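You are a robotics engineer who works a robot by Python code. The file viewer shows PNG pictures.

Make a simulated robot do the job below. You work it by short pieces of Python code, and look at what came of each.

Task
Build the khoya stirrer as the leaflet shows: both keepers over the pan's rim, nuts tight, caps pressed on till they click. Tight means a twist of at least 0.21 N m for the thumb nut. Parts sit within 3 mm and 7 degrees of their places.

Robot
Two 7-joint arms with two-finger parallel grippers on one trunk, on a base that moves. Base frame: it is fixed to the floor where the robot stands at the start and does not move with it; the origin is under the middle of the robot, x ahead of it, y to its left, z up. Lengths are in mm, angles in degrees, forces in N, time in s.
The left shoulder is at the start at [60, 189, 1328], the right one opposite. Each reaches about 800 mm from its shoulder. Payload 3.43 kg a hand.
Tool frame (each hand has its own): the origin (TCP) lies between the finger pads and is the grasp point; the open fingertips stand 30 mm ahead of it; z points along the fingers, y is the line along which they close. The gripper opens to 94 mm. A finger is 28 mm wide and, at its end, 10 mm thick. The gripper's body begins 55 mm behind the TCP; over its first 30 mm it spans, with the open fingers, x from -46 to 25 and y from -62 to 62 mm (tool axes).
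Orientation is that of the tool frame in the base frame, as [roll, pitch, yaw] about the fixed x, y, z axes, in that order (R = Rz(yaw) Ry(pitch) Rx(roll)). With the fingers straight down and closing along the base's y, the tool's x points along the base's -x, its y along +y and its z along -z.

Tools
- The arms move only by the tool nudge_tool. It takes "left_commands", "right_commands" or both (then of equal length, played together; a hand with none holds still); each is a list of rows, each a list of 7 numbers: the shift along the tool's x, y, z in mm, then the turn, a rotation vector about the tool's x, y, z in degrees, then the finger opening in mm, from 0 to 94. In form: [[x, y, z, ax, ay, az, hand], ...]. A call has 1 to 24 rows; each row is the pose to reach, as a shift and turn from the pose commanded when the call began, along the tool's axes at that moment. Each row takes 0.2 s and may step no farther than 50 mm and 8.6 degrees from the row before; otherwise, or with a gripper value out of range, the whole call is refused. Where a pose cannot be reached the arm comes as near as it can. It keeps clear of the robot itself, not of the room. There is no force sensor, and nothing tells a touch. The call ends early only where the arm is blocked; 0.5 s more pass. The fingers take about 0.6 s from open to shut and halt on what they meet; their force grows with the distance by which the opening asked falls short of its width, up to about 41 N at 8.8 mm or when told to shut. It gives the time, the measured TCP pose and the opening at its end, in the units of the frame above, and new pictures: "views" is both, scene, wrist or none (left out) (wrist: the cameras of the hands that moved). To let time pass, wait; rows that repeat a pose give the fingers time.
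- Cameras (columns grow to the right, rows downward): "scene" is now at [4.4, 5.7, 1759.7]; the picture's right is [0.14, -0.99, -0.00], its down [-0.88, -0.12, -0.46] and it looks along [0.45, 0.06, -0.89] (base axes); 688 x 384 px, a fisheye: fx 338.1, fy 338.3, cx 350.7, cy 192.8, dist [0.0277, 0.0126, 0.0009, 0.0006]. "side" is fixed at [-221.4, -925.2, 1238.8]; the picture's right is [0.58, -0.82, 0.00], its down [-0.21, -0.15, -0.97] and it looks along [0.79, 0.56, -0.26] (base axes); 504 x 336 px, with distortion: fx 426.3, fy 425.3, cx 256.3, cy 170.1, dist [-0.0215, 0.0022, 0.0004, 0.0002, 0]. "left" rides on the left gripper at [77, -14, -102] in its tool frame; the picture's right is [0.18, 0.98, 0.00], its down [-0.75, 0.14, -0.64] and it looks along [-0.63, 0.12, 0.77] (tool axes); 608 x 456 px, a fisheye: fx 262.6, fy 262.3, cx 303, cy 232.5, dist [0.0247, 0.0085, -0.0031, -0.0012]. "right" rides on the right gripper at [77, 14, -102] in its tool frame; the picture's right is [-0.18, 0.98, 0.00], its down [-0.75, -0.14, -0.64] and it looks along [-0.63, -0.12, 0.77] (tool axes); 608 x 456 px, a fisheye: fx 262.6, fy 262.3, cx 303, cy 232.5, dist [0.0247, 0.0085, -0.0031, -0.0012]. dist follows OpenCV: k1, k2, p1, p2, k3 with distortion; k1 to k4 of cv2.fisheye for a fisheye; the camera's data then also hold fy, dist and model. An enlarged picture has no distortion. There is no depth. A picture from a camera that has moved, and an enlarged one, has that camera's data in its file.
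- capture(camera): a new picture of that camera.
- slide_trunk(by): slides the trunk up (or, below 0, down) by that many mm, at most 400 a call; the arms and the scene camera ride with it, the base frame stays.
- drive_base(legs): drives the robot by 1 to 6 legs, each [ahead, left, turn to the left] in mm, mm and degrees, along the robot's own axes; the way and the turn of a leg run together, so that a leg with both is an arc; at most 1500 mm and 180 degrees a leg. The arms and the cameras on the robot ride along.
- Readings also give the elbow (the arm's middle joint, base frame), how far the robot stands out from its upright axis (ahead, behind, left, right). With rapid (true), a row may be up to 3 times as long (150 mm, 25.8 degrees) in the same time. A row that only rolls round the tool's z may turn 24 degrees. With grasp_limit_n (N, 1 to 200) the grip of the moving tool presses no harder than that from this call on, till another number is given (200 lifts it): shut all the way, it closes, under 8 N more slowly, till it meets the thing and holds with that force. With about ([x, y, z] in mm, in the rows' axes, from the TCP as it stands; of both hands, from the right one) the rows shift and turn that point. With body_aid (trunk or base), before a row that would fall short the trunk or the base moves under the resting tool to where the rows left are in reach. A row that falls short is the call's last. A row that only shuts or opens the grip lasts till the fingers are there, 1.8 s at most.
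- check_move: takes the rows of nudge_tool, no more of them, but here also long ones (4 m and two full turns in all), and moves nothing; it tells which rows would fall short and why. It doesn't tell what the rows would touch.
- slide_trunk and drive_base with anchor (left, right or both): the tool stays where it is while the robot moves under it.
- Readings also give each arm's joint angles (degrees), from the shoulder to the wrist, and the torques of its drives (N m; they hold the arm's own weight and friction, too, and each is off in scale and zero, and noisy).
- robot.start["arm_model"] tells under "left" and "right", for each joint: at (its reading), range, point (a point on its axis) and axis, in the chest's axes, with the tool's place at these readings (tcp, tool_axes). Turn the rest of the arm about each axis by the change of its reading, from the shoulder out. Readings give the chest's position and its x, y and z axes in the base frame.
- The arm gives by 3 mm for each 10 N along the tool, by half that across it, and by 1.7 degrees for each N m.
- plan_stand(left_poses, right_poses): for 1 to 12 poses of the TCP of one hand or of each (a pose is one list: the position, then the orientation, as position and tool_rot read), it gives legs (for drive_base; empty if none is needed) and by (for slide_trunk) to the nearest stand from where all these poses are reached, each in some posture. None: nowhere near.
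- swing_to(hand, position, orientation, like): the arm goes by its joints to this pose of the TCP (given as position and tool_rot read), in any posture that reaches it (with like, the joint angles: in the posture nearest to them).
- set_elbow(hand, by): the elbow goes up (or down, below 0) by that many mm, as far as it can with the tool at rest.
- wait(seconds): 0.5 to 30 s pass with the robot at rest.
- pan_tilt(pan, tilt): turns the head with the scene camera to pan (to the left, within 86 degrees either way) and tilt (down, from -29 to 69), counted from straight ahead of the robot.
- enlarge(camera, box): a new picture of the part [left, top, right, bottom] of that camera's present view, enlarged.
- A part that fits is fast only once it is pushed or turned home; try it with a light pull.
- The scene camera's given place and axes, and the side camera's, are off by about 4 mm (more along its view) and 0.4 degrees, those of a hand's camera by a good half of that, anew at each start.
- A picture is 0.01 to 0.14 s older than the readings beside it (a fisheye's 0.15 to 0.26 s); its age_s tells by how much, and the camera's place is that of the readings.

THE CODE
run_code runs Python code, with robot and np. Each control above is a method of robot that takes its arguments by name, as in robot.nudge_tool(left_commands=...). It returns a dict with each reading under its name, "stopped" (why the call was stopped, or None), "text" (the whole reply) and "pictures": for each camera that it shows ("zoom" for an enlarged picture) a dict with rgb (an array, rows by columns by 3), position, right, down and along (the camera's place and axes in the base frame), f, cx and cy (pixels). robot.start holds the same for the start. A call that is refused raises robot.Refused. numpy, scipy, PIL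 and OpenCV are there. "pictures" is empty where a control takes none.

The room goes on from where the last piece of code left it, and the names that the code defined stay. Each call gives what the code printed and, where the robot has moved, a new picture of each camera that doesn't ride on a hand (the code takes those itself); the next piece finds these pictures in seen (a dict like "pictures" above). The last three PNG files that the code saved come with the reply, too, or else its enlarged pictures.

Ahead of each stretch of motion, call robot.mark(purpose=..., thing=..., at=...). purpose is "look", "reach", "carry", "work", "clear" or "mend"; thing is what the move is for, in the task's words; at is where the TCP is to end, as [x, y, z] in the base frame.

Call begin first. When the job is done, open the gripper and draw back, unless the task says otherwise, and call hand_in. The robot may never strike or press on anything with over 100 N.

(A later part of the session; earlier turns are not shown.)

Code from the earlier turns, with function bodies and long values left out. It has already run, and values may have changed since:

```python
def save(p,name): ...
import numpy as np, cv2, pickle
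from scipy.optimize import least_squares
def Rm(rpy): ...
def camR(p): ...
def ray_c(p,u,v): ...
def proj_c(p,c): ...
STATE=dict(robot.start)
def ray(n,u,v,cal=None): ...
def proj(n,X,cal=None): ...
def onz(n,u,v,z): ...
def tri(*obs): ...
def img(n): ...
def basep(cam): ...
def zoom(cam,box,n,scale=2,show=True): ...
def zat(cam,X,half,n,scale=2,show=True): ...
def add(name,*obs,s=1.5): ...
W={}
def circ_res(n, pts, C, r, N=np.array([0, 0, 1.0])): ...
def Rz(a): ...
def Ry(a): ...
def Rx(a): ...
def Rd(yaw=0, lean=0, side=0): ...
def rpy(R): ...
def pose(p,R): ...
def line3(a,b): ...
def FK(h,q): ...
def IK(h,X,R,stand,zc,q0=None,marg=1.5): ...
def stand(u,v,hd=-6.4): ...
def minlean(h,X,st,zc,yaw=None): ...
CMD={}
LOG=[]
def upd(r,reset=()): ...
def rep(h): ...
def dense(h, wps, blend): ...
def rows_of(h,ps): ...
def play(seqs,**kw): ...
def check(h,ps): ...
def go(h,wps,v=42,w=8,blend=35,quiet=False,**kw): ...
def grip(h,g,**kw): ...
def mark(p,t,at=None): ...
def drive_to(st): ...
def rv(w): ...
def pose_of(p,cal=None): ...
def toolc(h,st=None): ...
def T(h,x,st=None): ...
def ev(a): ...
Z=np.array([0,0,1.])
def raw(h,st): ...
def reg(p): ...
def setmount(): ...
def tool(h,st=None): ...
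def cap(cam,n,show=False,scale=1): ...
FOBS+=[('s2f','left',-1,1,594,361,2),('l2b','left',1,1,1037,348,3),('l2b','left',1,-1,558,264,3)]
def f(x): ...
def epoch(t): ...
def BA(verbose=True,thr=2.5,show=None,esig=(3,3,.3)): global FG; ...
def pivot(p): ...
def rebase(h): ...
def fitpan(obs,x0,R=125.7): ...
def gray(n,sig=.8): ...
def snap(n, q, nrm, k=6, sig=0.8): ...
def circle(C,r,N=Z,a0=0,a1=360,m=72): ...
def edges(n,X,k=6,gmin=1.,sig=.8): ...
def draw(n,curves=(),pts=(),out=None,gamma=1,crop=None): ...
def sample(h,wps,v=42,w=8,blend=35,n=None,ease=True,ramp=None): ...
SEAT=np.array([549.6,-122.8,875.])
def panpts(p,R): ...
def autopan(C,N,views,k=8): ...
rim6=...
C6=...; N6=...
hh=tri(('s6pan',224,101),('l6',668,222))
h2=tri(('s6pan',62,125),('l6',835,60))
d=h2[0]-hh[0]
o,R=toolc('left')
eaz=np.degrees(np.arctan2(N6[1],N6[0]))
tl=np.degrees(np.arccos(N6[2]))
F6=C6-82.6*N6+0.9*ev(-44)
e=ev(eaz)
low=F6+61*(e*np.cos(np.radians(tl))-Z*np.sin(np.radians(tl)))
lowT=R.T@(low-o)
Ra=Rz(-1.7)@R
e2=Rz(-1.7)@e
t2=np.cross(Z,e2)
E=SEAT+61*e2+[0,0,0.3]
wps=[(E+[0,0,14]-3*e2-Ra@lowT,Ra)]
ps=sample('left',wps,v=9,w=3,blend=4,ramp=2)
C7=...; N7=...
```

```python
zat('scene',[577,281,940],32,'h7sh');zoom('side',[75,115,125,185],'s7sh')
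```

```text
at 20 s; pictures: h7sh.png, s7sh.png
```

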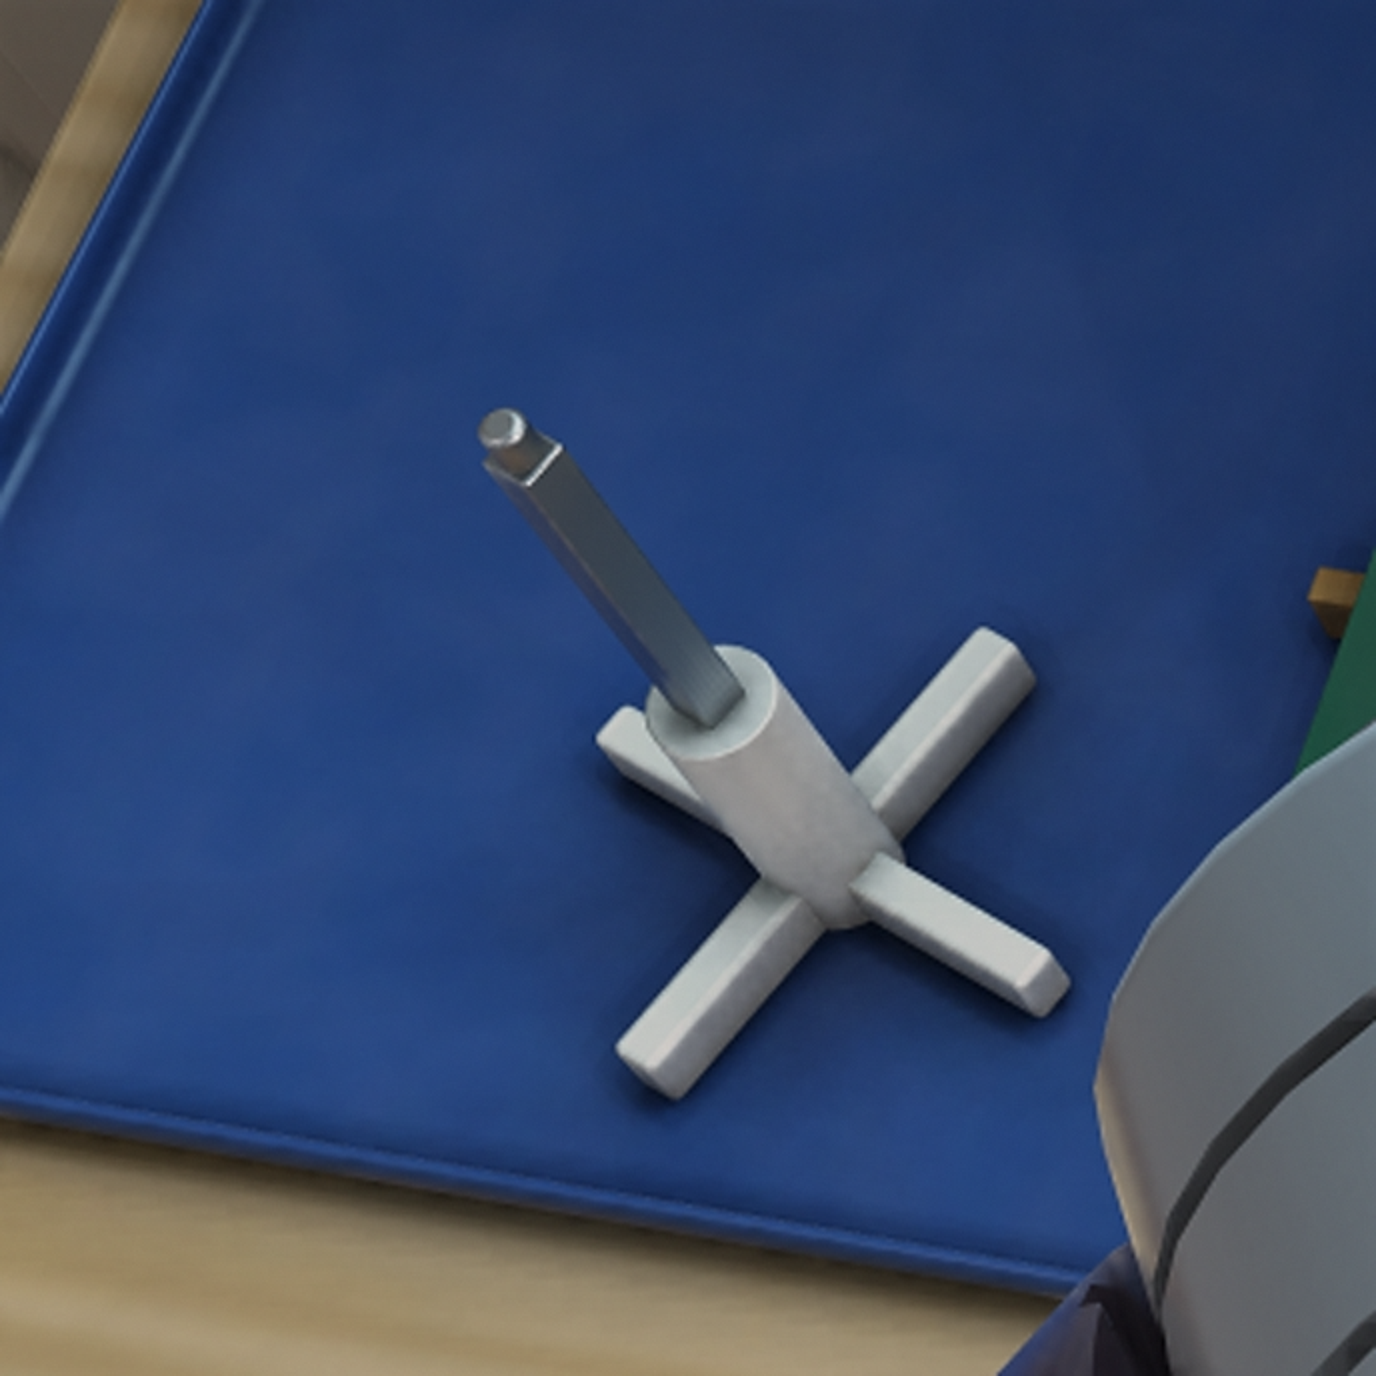

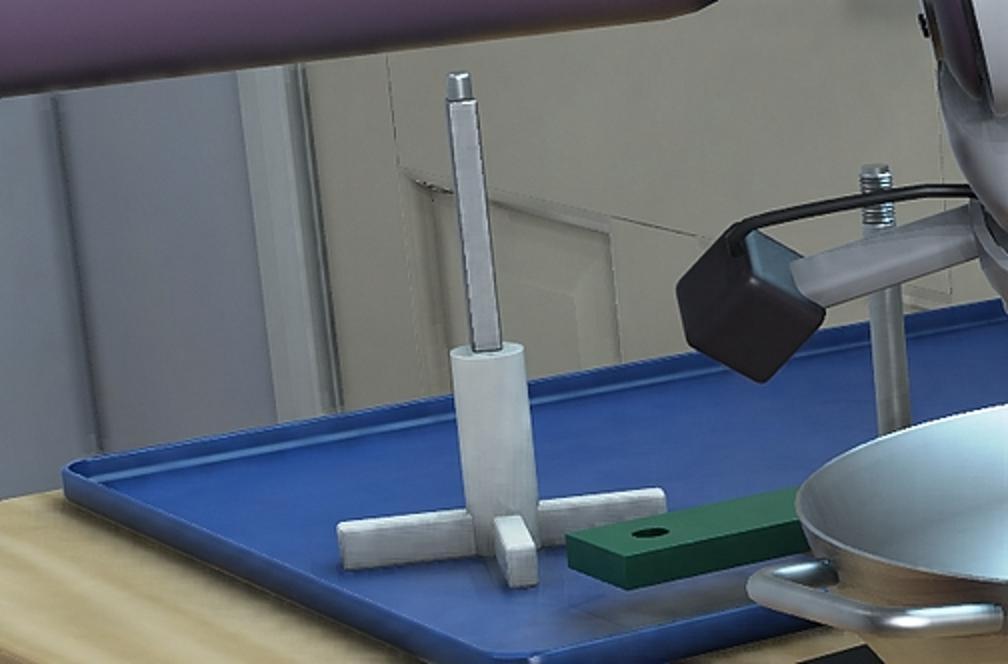

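```python
print('top',tri(('h7sh',501,424),('s7sh',458,74)))
print('sq top',tri(('h7sh',523,455),('s7sh',462,99)))
print('hub top',tri(('h7sh',711,703),('s7sh',487,351)))
print('blade',tri(('h7sh',1033,968),('s7sh',521,550)))
zb=881
E=[onz('h7sh',u,v,zb) for u,v in ((1033,968),(612,722),(636,1061),(998,636))];print(E,np.mean(E,0))
for a,b in((0,1),(3,2)): d=E[a]-E[b];print(np.linalg.norm(d),np.degrees(np.arctan2(d[1],d[0])))
q=[onz('h7sh',u,v,1022) for u,v in((483,462),(528,486),(562,449))];print(q,np.linalg.norm(q[0]-q[1]),np.linalg.norm(q[2]-q[1]))
def width(n,u0,u1,v,X):
    o,d0=ray(n,u0,v);_,d1=ray(n,u1,v);return np.linalg.norm(d0-d1)*np.linalg.norm(np.array(X)-o)
print('tip',width('s7sh',447,471,88,[577,281,1030]),'sq',width('s7sh',448,478,110,[577,281,1020]),'hub',width('s7sh',451,524,353,[577,281,936]),'stud',width('s1b',614,644,200,W['studR']-[0,0,40]))
```

```text
top (array([ 577.2 ,  281.52, 1031.34]), array([0.74, 0.74]))
sq top (array([ 576.8 ,  280.87, 1022.83]), array([1.18, 1.18]))
hub top (array([577.  , 281.37, 935.56]), array([1.02, 1.02]))
blade (array([551.96, 235.35, 877.63]), array([0.8, 0.8]))
[array([549.6 , 234.32, 881.  ]), array([600.8 , 326.93, 881.  ]), array([528.18, 305.71, 881.  ]), array([622.05, 255.09, 881.  ])] [575.16 280.51 881.  ]
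105.81872934541208 -118.93795760939012
106.65269057356977 -28.33724902596735
[array([ 574.61,  288.22, 1022.  ]), array([ 570.09,  279.49, 1022.  ]), array([ 577.52,  275.46, 1022.  ])] 9.82411257369448 8.451129489974464
tip 7.583663147868611 sq 9.499295018990875 hub 23.52005687161046 stud 9.19387244101487
at 20 s; pictures: none, as the robot has not moved
```

```python
c,Rc=CMD['left']; c2=c+[0,0,-1.8]-0.7*e2
play({'left':[(c2,Rc,0)]})
mark('clear','pan',c2-60*Rc[:,2])
play({'left':[(c2,Rc,18),(c2,Rc,34)]})
SH=np.array([577,281.3,0]);Rs=Rd(-28.6)
mark('reach','shaft',SH+[0,0,1000])
wps=[(c2-65*Rc[:,2],Rc,34),([470,-60,1110],Rd(-35,0,12),34),(SH+[-10,-30,1100],Rs,36),(SH+[0,0,1068],Rs,36)]
ps=sample('left',wps,blend=50);print(len(ps),check('left',ps)['text'])
play({'left':ps});rep('left')
zat('scene',SEAT+[0,0,70],72,'h8pan');zoom('side',[125,140,235,215],'s8pan');zat('left',SH+[0,0,1000],70,'l8')
```

```text
17 every row is in reach
left t=27.0 pos [ 576.2   283.38 1072.16] rot [179.9, 0.0, 151.6] grip 35.6 err [-0.8   2.08  4.16] [ 0.02 -0.06  0.13] stopped None
   q [39.1, 53.6, -3.3, 100.6, 0.1, 29.1, -61.0] tq [-0.2, -11.58, -9.35, -3.38, -0.11, 0.04, 0.11] chest [129.4, -129.2, 1328.2]
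at 27 s; pictures: scene, side, h8pan.png, s8pan.png, l8.png
```

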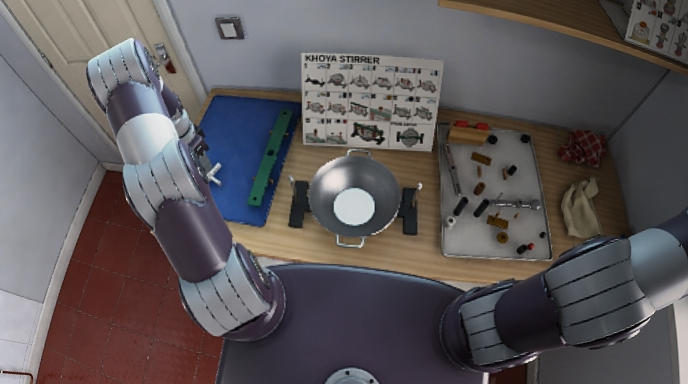

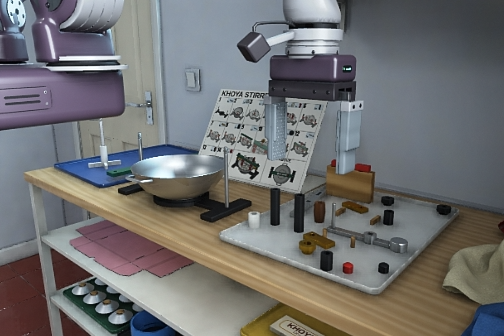

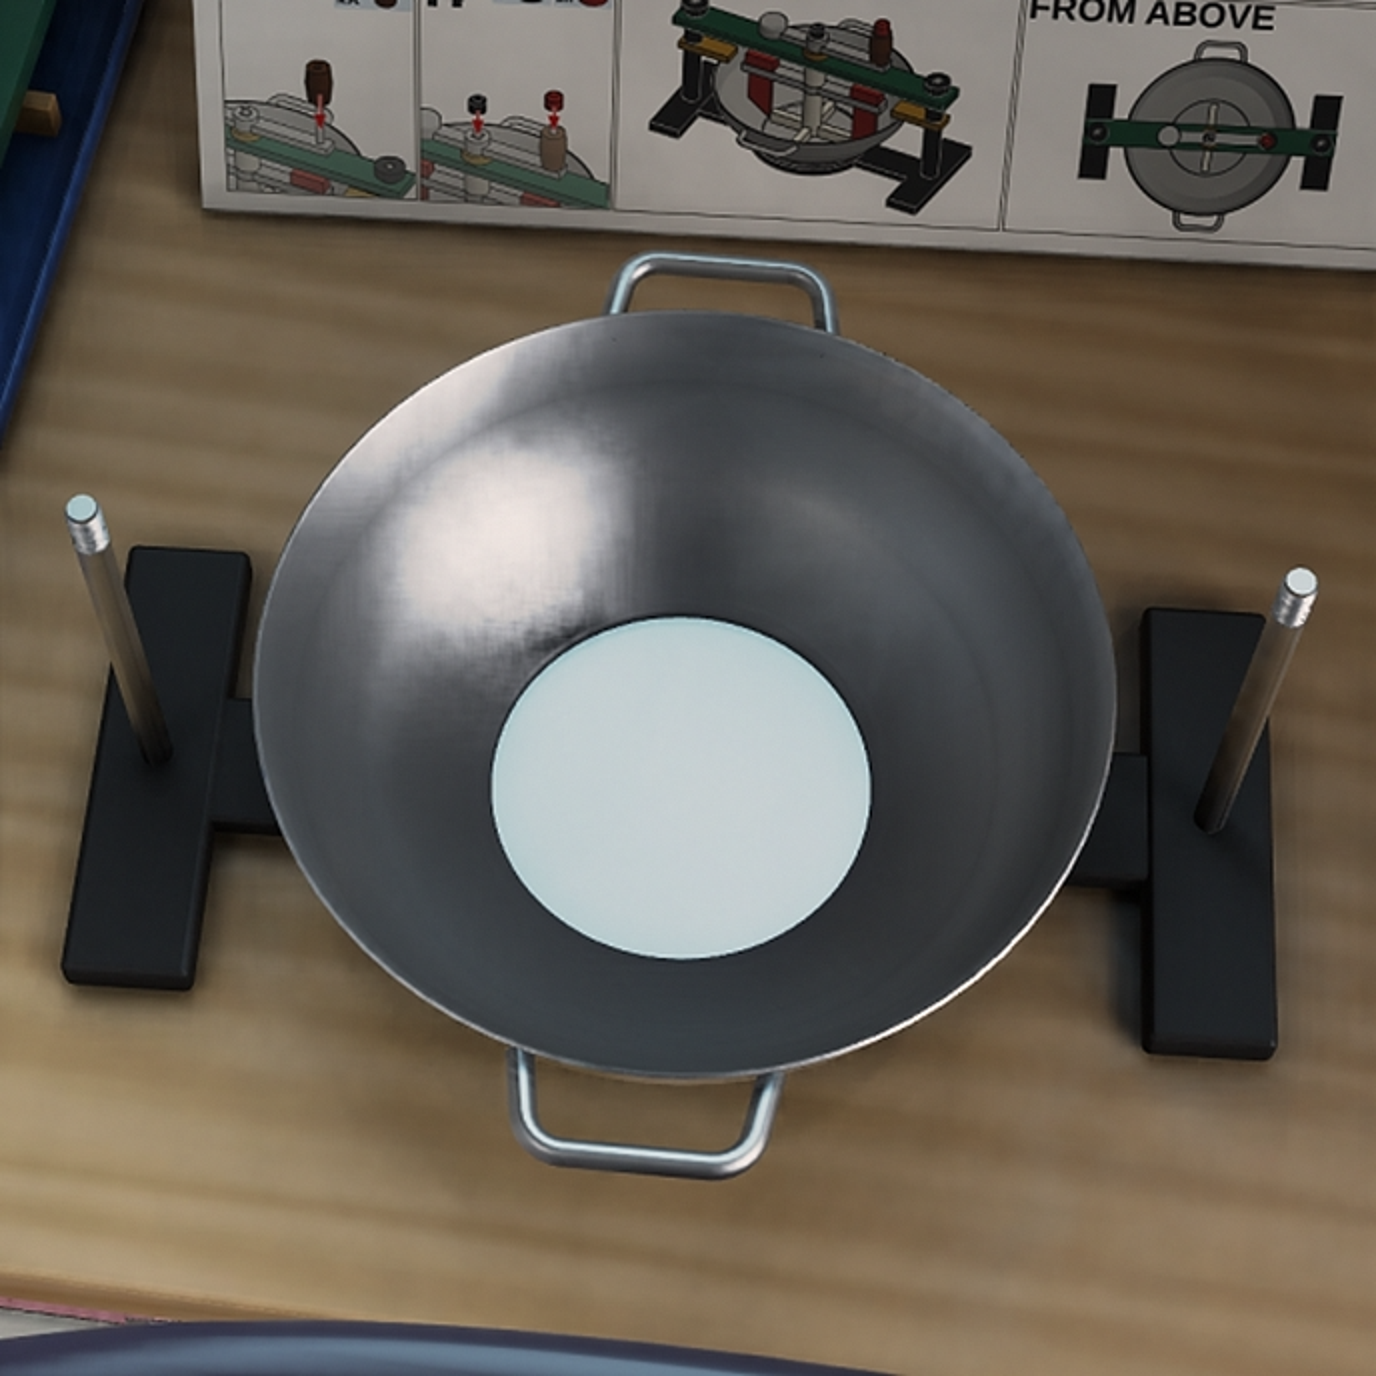

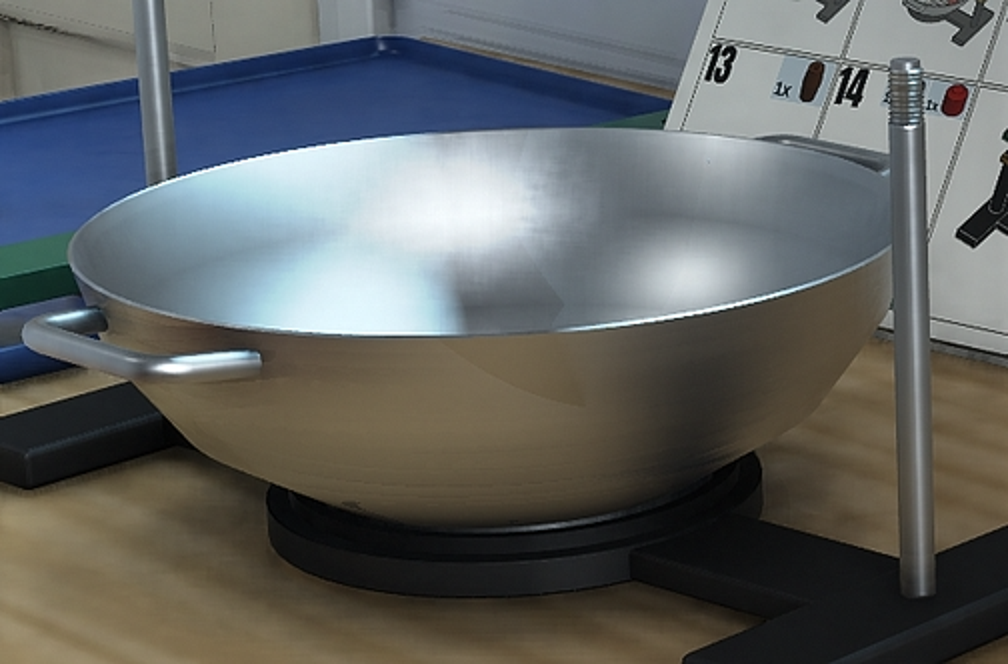

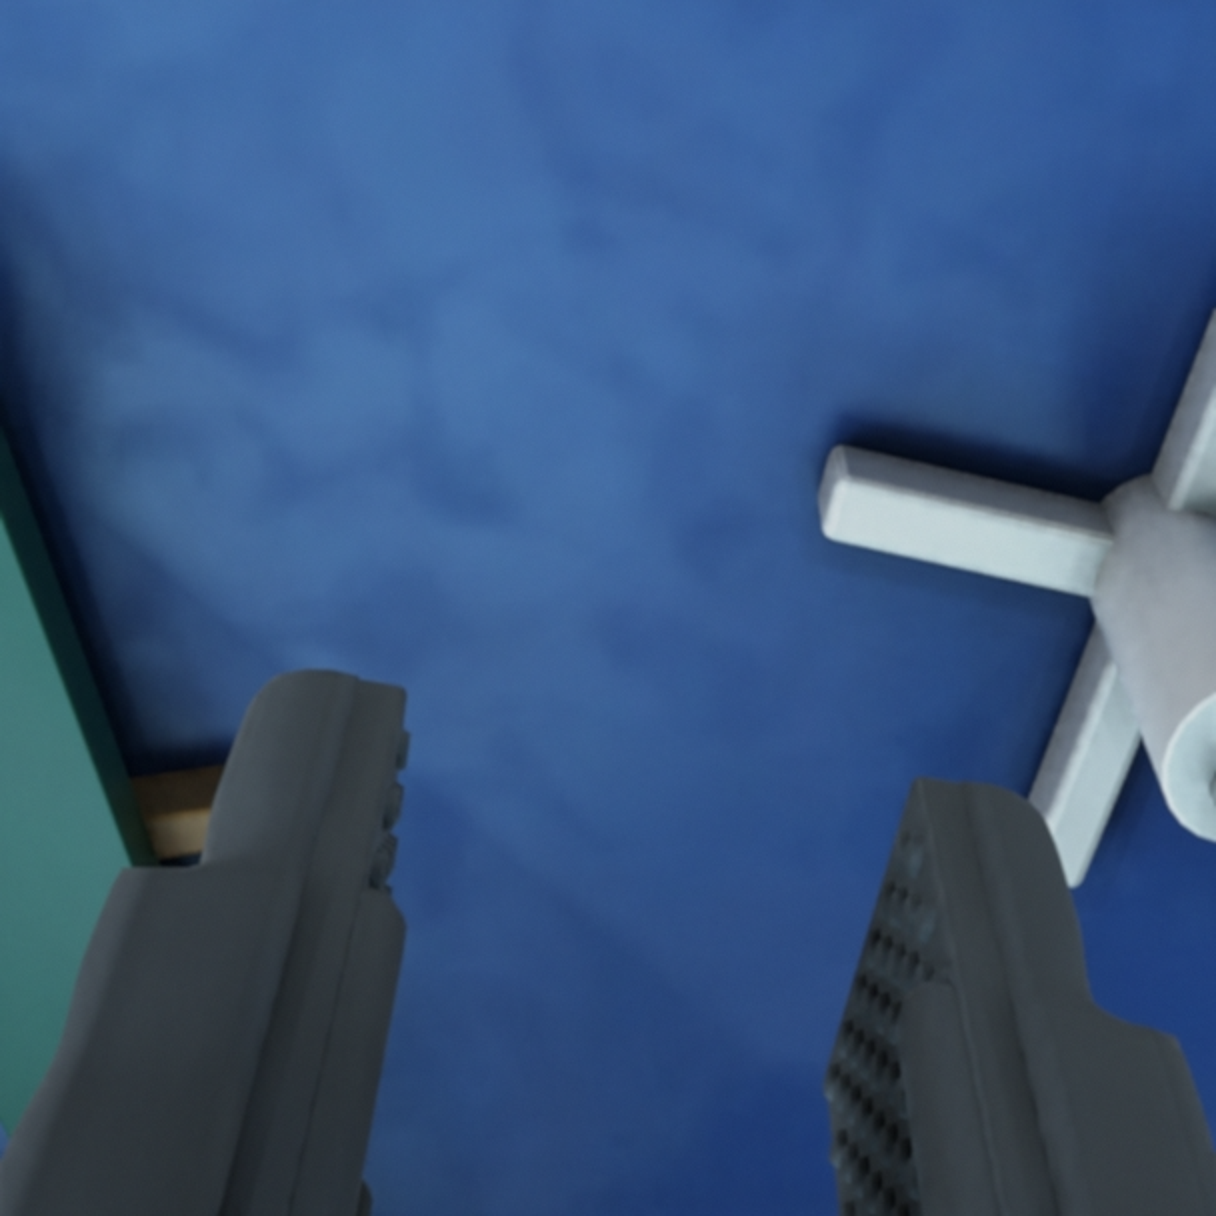

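```python
for k in LOG[-3:]: print(k['time'],k['stopped'],k['left_position'],k['left_joint angles'],k['left_elbow'])
for p,R,g in ps: print(p.round(),np.round(rpy(R)),round(g))
cap('left','l8f',True,2);zoom('side',[75,115,125,185],'s8sh');zoom('scene',[170,130,250,210],'h8sh')
```

```text
21.0 None [446.8, -204.1, 962.8] [-58.8, 46.9, 45.5, 77.5, -63.2, 37.1, 73.1] [322.0, -200.3, 1394.4]
22.6 None [448.9, -202.5, 963.6] [-58.7, 47.1, 45.4, 77.4, -63.0, 37.3, 72.8] [322.9, -198.4, 1394.1]
27.0 None [576.8, 284.8, 1072.3] [39.1, 53.6, -3.3, 100.6, 0.1, 29.1, -61.0] [436.1, 201.2, 1494.7]
[ 439. -212.  978.] [146.  -0. 128.] 34
[ 425. -218. 1014.] [147.  -0. 128.] 34
[ 431. -188. 1038.] [152.   0. 132.] 34
[ 441. -154. 1057.] [156.   1. 135.] 34
[ 452. -121. 1076.] [160.   1. 139.] 34
[ 462.  -87. 1094.] [165.   0. 142.] 34
[ 473.  -50. 1105.] [168.   0. 145.] 34
[ 485.  -13. 1108.] [170.   0. 146.] 34
[ 497.   26. 1107.] [171.   0. 147.] 35
[ 509.   64. 1106.] [173.   0. 148.] 35
[ 520.  102. 1105.] [174.   0. 148.] 35
[ 532.  140. 1104.] [176.   0. 149.] 35
[ 544.  178. 1102.] [177.   0. 150.] 36
[ 556.  216. 1101.] [179.   0. 151.] 36
[ 568.  253. 1094.] [180.   0. 151.] 36
[ 574.  273. 1076.] [180.   0. 151.] 36
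[ 577.  281. 1068.] [180.   0. 151.] 36
at 27 s; pictures: l8f.png, s8sh.png, h8sh.png
```

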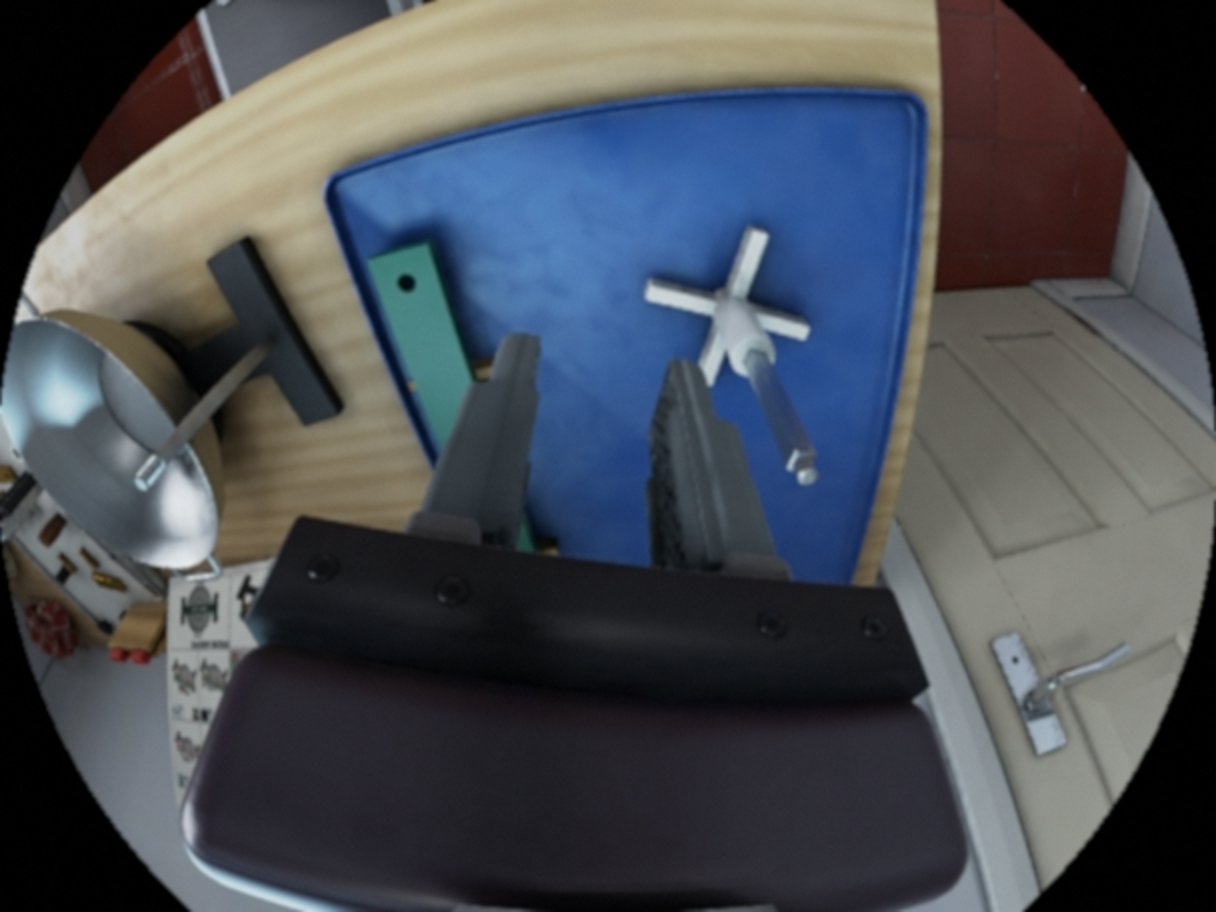

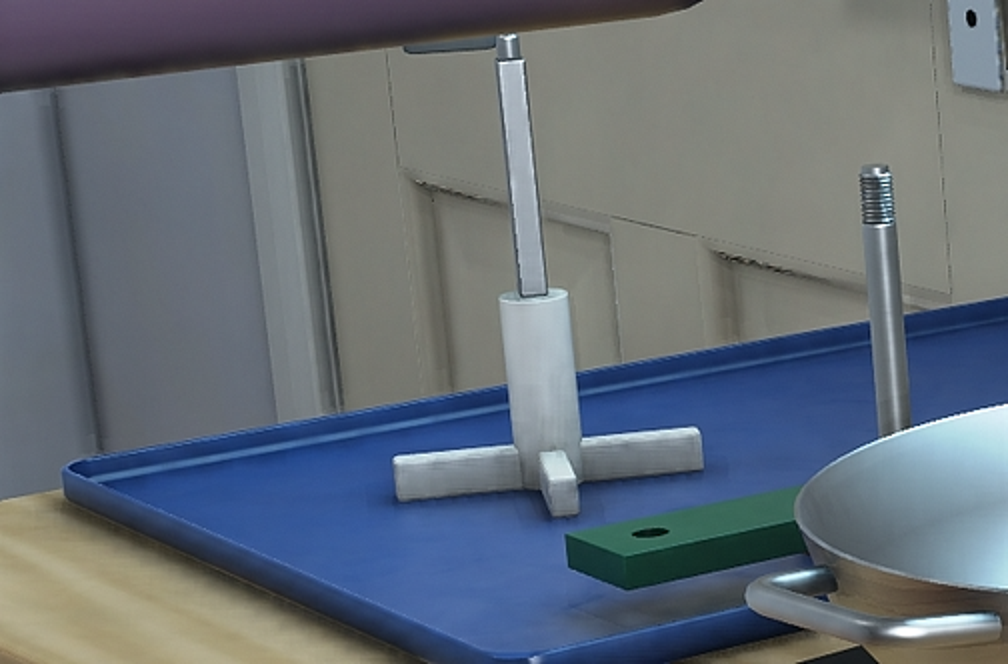

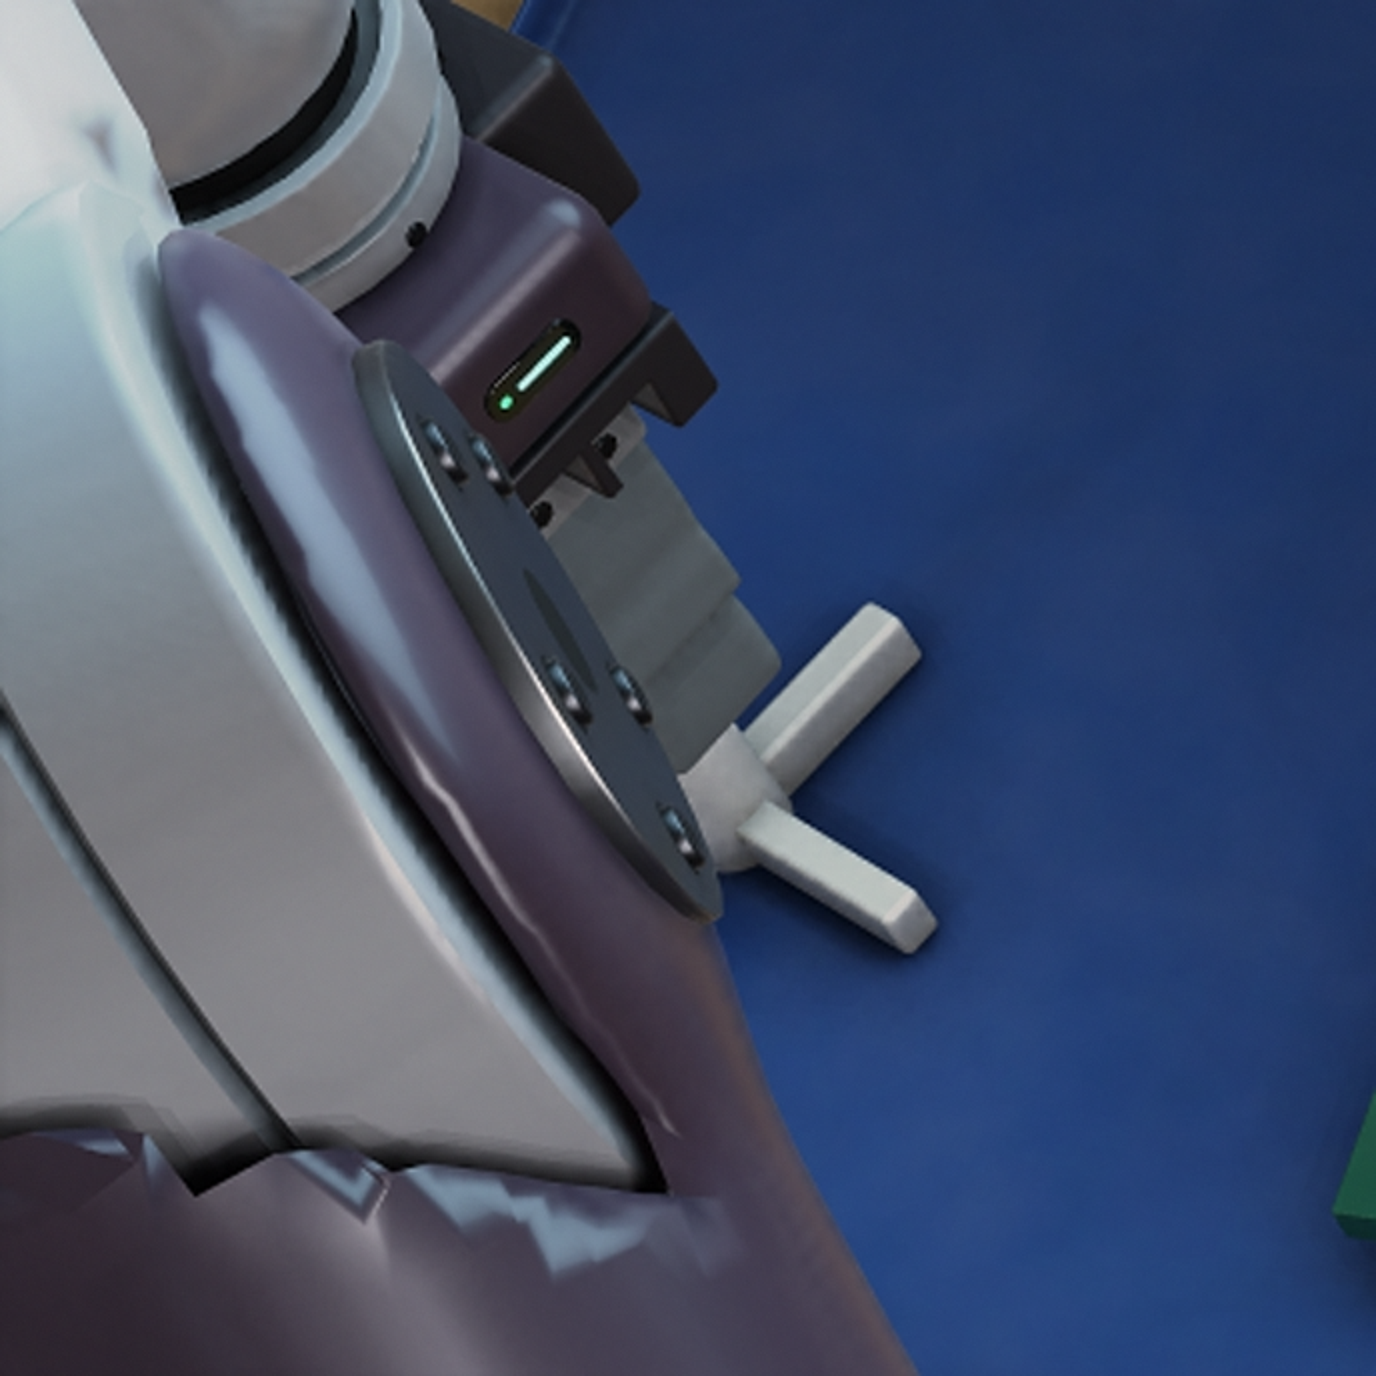

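```python
print('top',tri(('l8f',806,476),('s8sh',508,36)))
print('hub',tri(('l8f',753,356),('s8sh',533,296)))
print('blade',tri(('l8',836,510),('s8sh',565,485),('h8sh',898,905)))
E=[onz('l8f',u,v,877.6) for u,v in ((648,293),(808,332),(760,233))]+[onz('h8sh',884,614,877.6)];print(E,np.mean(E,0))
for a,b in((0,1),(3,2)): d=E[a]-E[b];print(np.linalg.norm(d),np.degrees(np.arctan2(d[1],d[0])))
C8,N8,obs=autopan(SEAT+[0,0,83],Z,[('h8pan',0,125.7,0,360,1),('s8pan',0,125.7,120,290,1),('s8pan',0,125.7,10,100,1)],k=10)
ef=edges('h8pan',circle(SEAT+[0,0,6],58.5),10);s=least_squares(lambda x:circ_res('h8pan',ef,np.r_[C8[:2],x[0]],x[1]),[881,58]);print('floor',s.x,np.abs(s.fun).max())
sl=onz('h8pan',82,508,1027.3);sr=onz('h8pan',1301,582,1027.3);print(sl,sr,(sl+sr)/2)
a=[onz('h8pan',u,v,948.5) for u,v in((560,1160),(720,1168),(650,262),(790,270))];d=(a[2]+a[3]-a[0]-a[1]);print('handle az',np.degrees(np.arctan2(d[1],d[0])))
zat('left',W['studL']-[0,0,5],25,'l8L');print(proj('l8L',W['studL']))
```

```text
top (array([ 642.11,  345.3 , 1031.69]), array([0.22, 0.22]))
hub (array([642.06, 345.63, 936.36]), array([0.23, 0.23]))
blade (array([616.85, 301.35, 877.59]), array([1.6 , 0.8 , 1.95]))
[array([616.6 , 299.08, 877.6 ]), array([669.38, 392.98, 877.6 ]), array([596.99, 372.27, 877.6 ]), array([688.63, 321.95, 877.6 ])] [642.9  346.57 877.6 ]
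107.71867980756826 -119.34294307151818
104.54328572424468 -28.76707424457751
rim [ 549.78 -121.08  957.08] tilt 0.07 to 42.1 foot [ 549.71 -121.15  874.08] med 0.91
floor [875.41  59.12] 1.2664706297901962
[ 555.99   43.27 1027.3 ] [ 541.89 -286.03 1027.3 ] [ 548.94 -121.38 1027.3 ]
handle az -3.3479157546954226
[600.64 638.73]
at 27 s; pictures: l8L.png
```

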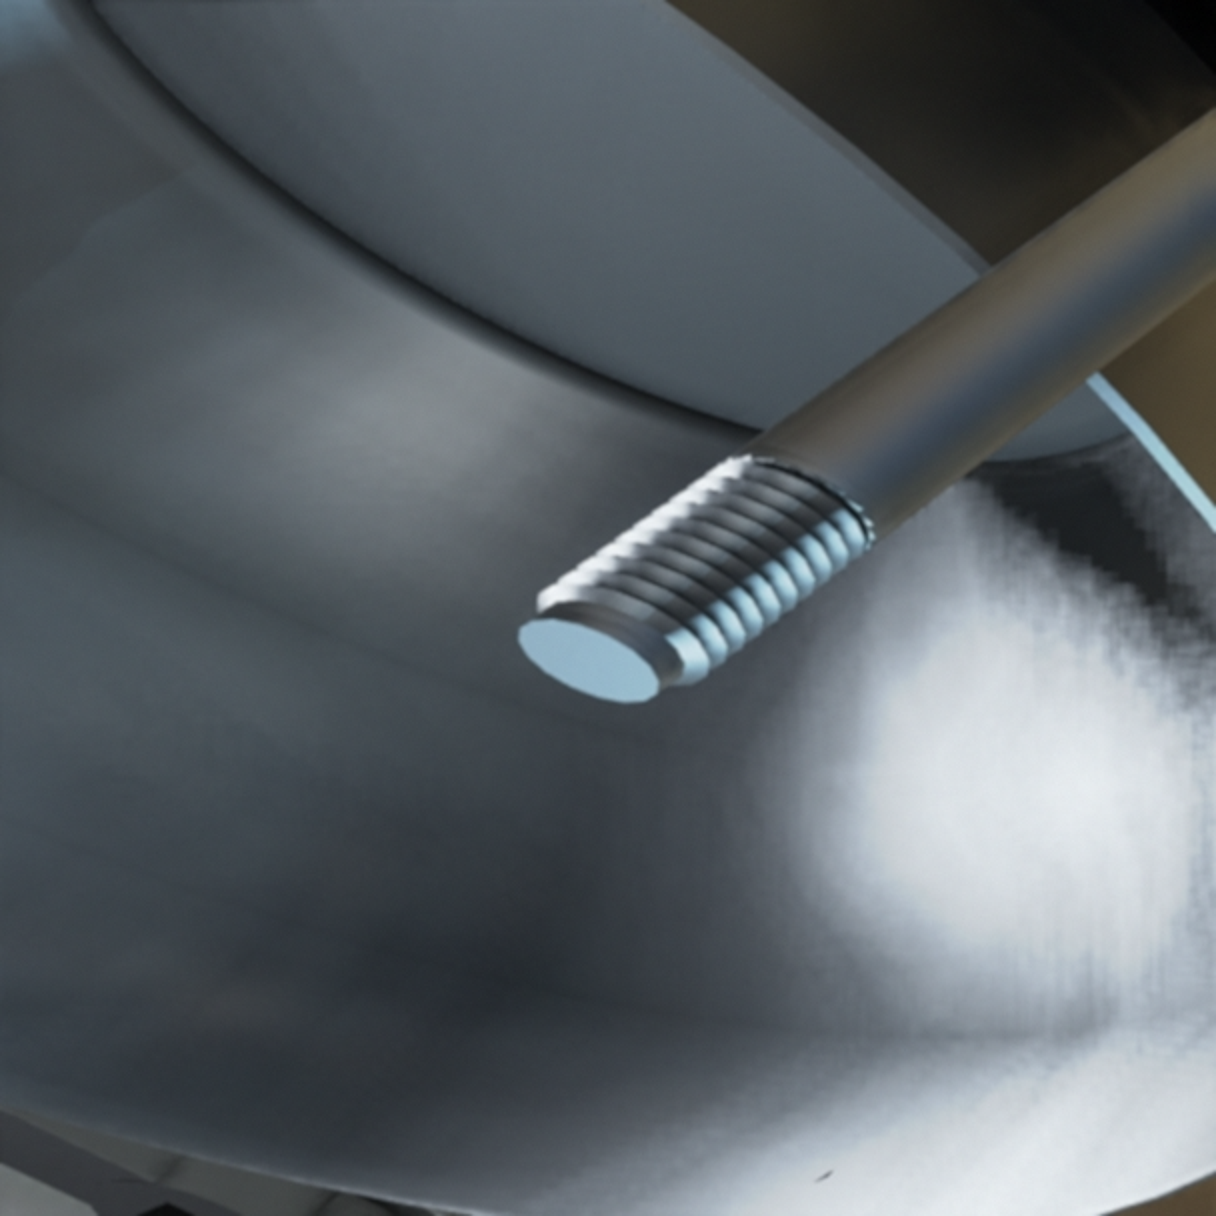

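```python
add('studL',('l8L',589,660,2),('h8pan',82,508));add('studR',('h8pan',1301,582),('s8pan',905,61),('s7pan',861,60))
add('sh0',('h7sh',501,424),('s7sh',458,74));add('hub0',('h7sh',711,703,2),('s7sh',487,351,2),('l2a',795,360,8))
add('sh1',('l8f',806,476),('s8sh',508,36));add('br_n',('l8f',407,283),('l5',236,188));add('br_c',('l5',461,377),('l4',407,499));add('white',('l6',349,511))
FOBS+=[('l8','left',1,1,918,780,3),('l8','left',1,-1,406,688,3)]
BA(show=['studL','studR','sh1','br_c','br_n','white'])
```

```text
scene [-1.39  3.13 -3.82  0.59  0.   -0.13] +- [0.81 1.16 0.95 0.08 0.06 0.04]
side [ 0.02  1.07  5.79 -0.06 -0.42  0.18] +- [0.5  0.78 1.05 0.04 0.03 0.05]
left [ 1.79 -1.78 -3.41 -0.02  0.07 -0.14] +- [0.18 0.47 0.58 0.07 0.04 0.04]
right [-0.18  0.24  1.8   0.01  0.26 -0.03] +- [0.34 0.54 0.78 0.09 0.08 0.09]
FG [13.77  1.1  29.87] chi2 206.7 dof 201 epochs [ 0.91 -1.02 -0.  ] [0.35 0.43 0.03]
studL [ 557.32   41.91 1026.85] +- [0.28 0.28 0.66]
studR [ 542.23 -287.34 1027.38] +- [0.34 0.26 0.7 ]
br_c [720.13 145.69 893.15] +- [0.42 0.4  0.8 ]
br_n [557.77 170.8  892.96] +- [0.36 0.34 0.75]
white [ 500.93 -399.46  895.99] +- [0.52 0.42 0.97]
sh1 [ 641.86  345.   1031.75] +- [0.77 0.69 0.89]
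  noise ('left', 27.0) [-0.13  0.05 -0.13  0.02  0.   -0.02]
  noise ('scene', 27.0) [ 0.02 -0.05  0.01 -0.03 -0.01 -0.01]
  out studR l1R [ 1.02 -0.24] 0.19
  out br_c l4 [0.54 2.07] 0.63
  out br_n l5 [ 1.63 -1.18] 0.76
  out slv1 l0r [-1.08  2.06] 0.9
  out fleft s1lf [-1.27 -0.13] 0.43
  out fleft s1lf [-1.23 -0.17] 0.43
at 27 s; pictures: none, as the robot has not moved
```

```python
SIGN={'scene':(.3,.03),'left':(.35,.04),'right':(.35,.04)};BA(verbose=False,show=['sh1'])
SH=np.r_[W['sh1'][:2],0];Rs=Rd(-28.9)
rebase('left');mark('reach','shaft',SH+[0,0,1000])
go('left',[(SH+[0,0,1076],Rs,38),(SH+[0,0,1000],Rs,34)],v=32,blend=14)
zat('left',SH+[0,0,960],90,'l9');draw('l9',[[SH+[0,0,865],SH+[0,0,1032]],T('left',[[0,0,-30],[0,0,135]]),circle(SH+[0,0,936],12)])
```

```text
sh1 [ 641.62  344.98 1031.67] +- [0.84 0.76 0.94]
  noise ('left', 27.0) [-0.36  0.12 -0.36  0.02  0.   -0.02]
  noise ('scene', 27.0) [ 0.04 -0.21  0.05 -0.03 -0.01 -0.02]
  out studR l1R [ 0.96 -0.26] 0.19
  out br_c l4 [0.38 1.6 ] 0.63
  out fleft s1lf [-1.18 -0.16] 0.43
  out fleft s1lf [-1.15 -0.21] 0.43
left t=28.8 pos [640.38 343.66 999.46] rot [-180.0, -0.2, 151.0] grip 34.5 err [-1.24 -1.32 -0.54] [ 0.12  0.21 -0.11] stopped None
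   q [40.8, 77.3, -7.2, 68.4, -0.3, 41.6, -63.0] tq [-0.78, -13.51, -10.97, -4.27, -0.1, -0.04, 0.14] chest [129.7, -129.0, 1328.2]
at 29 s; pictures: scene, side, l9.png
```

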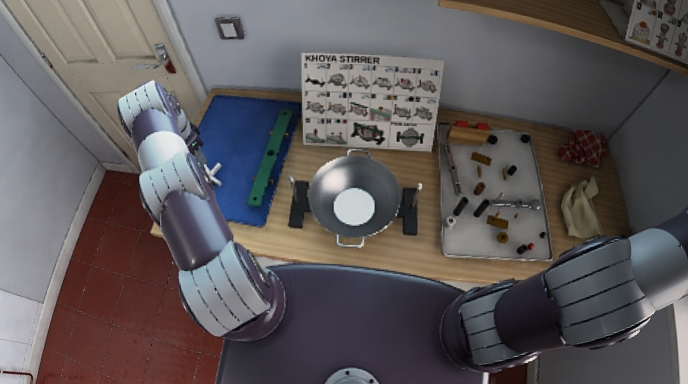

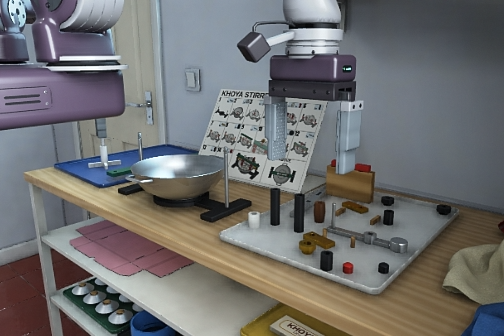

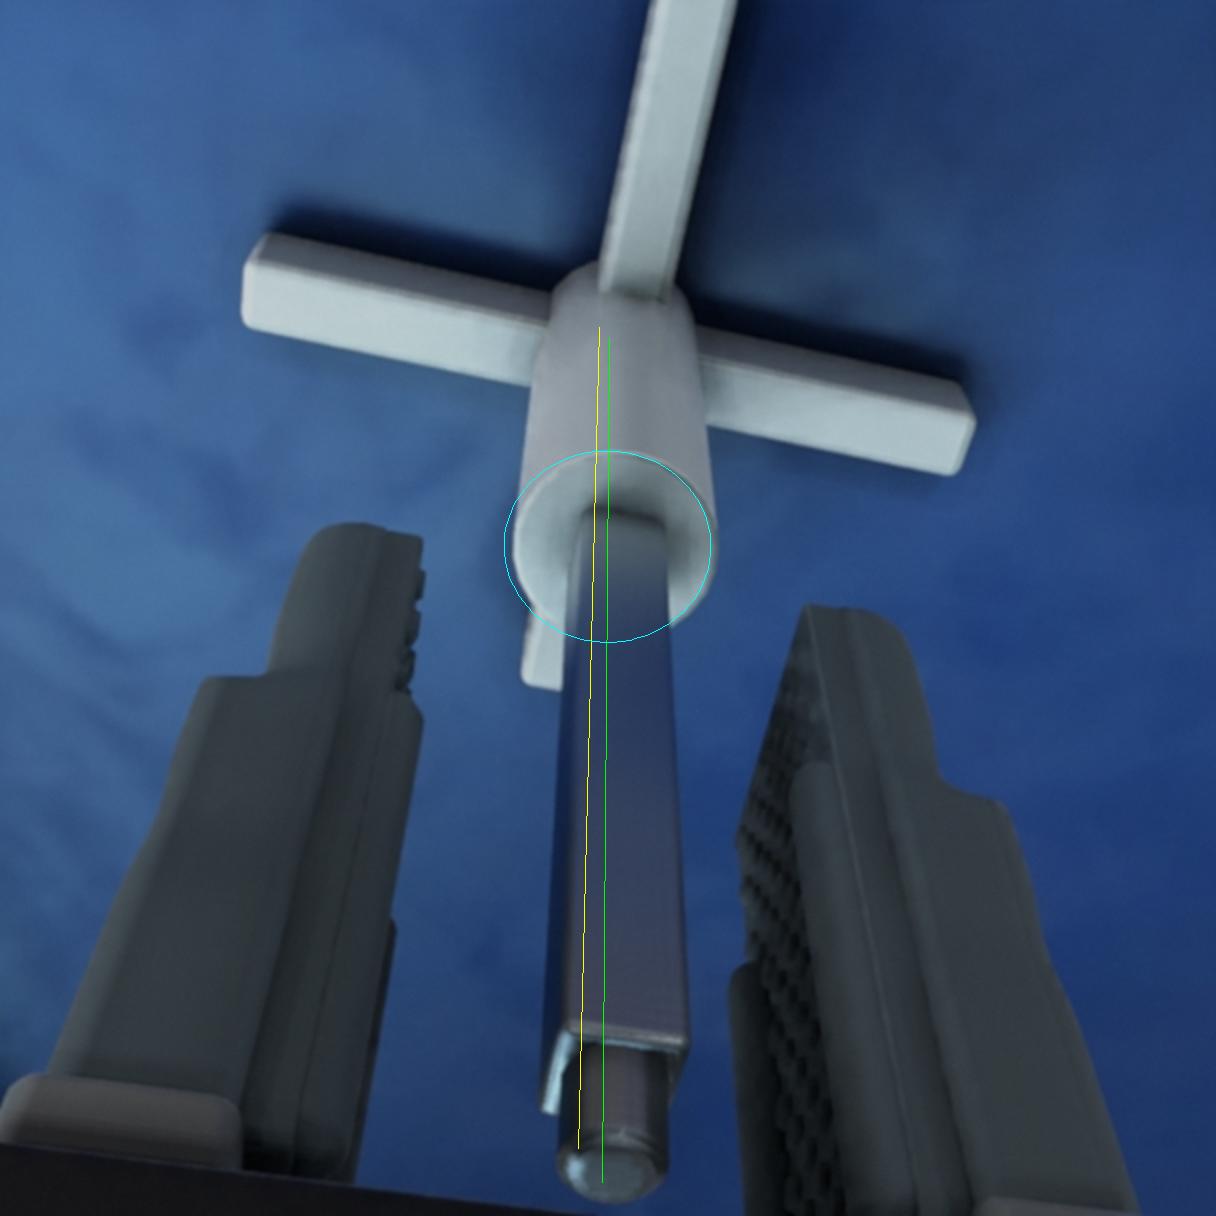

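```python
o,R=toolc('left');X=onz('l9',614,546,936);print(R.T@(X-o))
c=CMD['left'][0]+R@(R.T@(X-o)*[1,1,0])
play({'left':[(c,CMD['left'][1],20),(c,CMD['left'][1],0)]});rep('left')
if STATE['left_grip_width']>11: grip('left',0)
zat('left',SH+[0,0,960],90,'l10')
```

```text
[ 0.01  2.38 63.46]
left t=29.5 pos [641.42 346.94 998.97] rot [-180.0, -0.2, 151.0] grip 9.5 err [-1.35 -0.13 -1.03] [ 0.05  0.16 -0.26] stopped None
   q [40.9, 77.8, -7.4, 67.5, -0.2, 42.2, -63.2] tq [-0.1, -13.7, -11.4, -4.64, -0.13, -0.09, 0.08] chest [129.7, -129.0, 1328.2]
at 30 s; pictures: scene, side, l10.png
```

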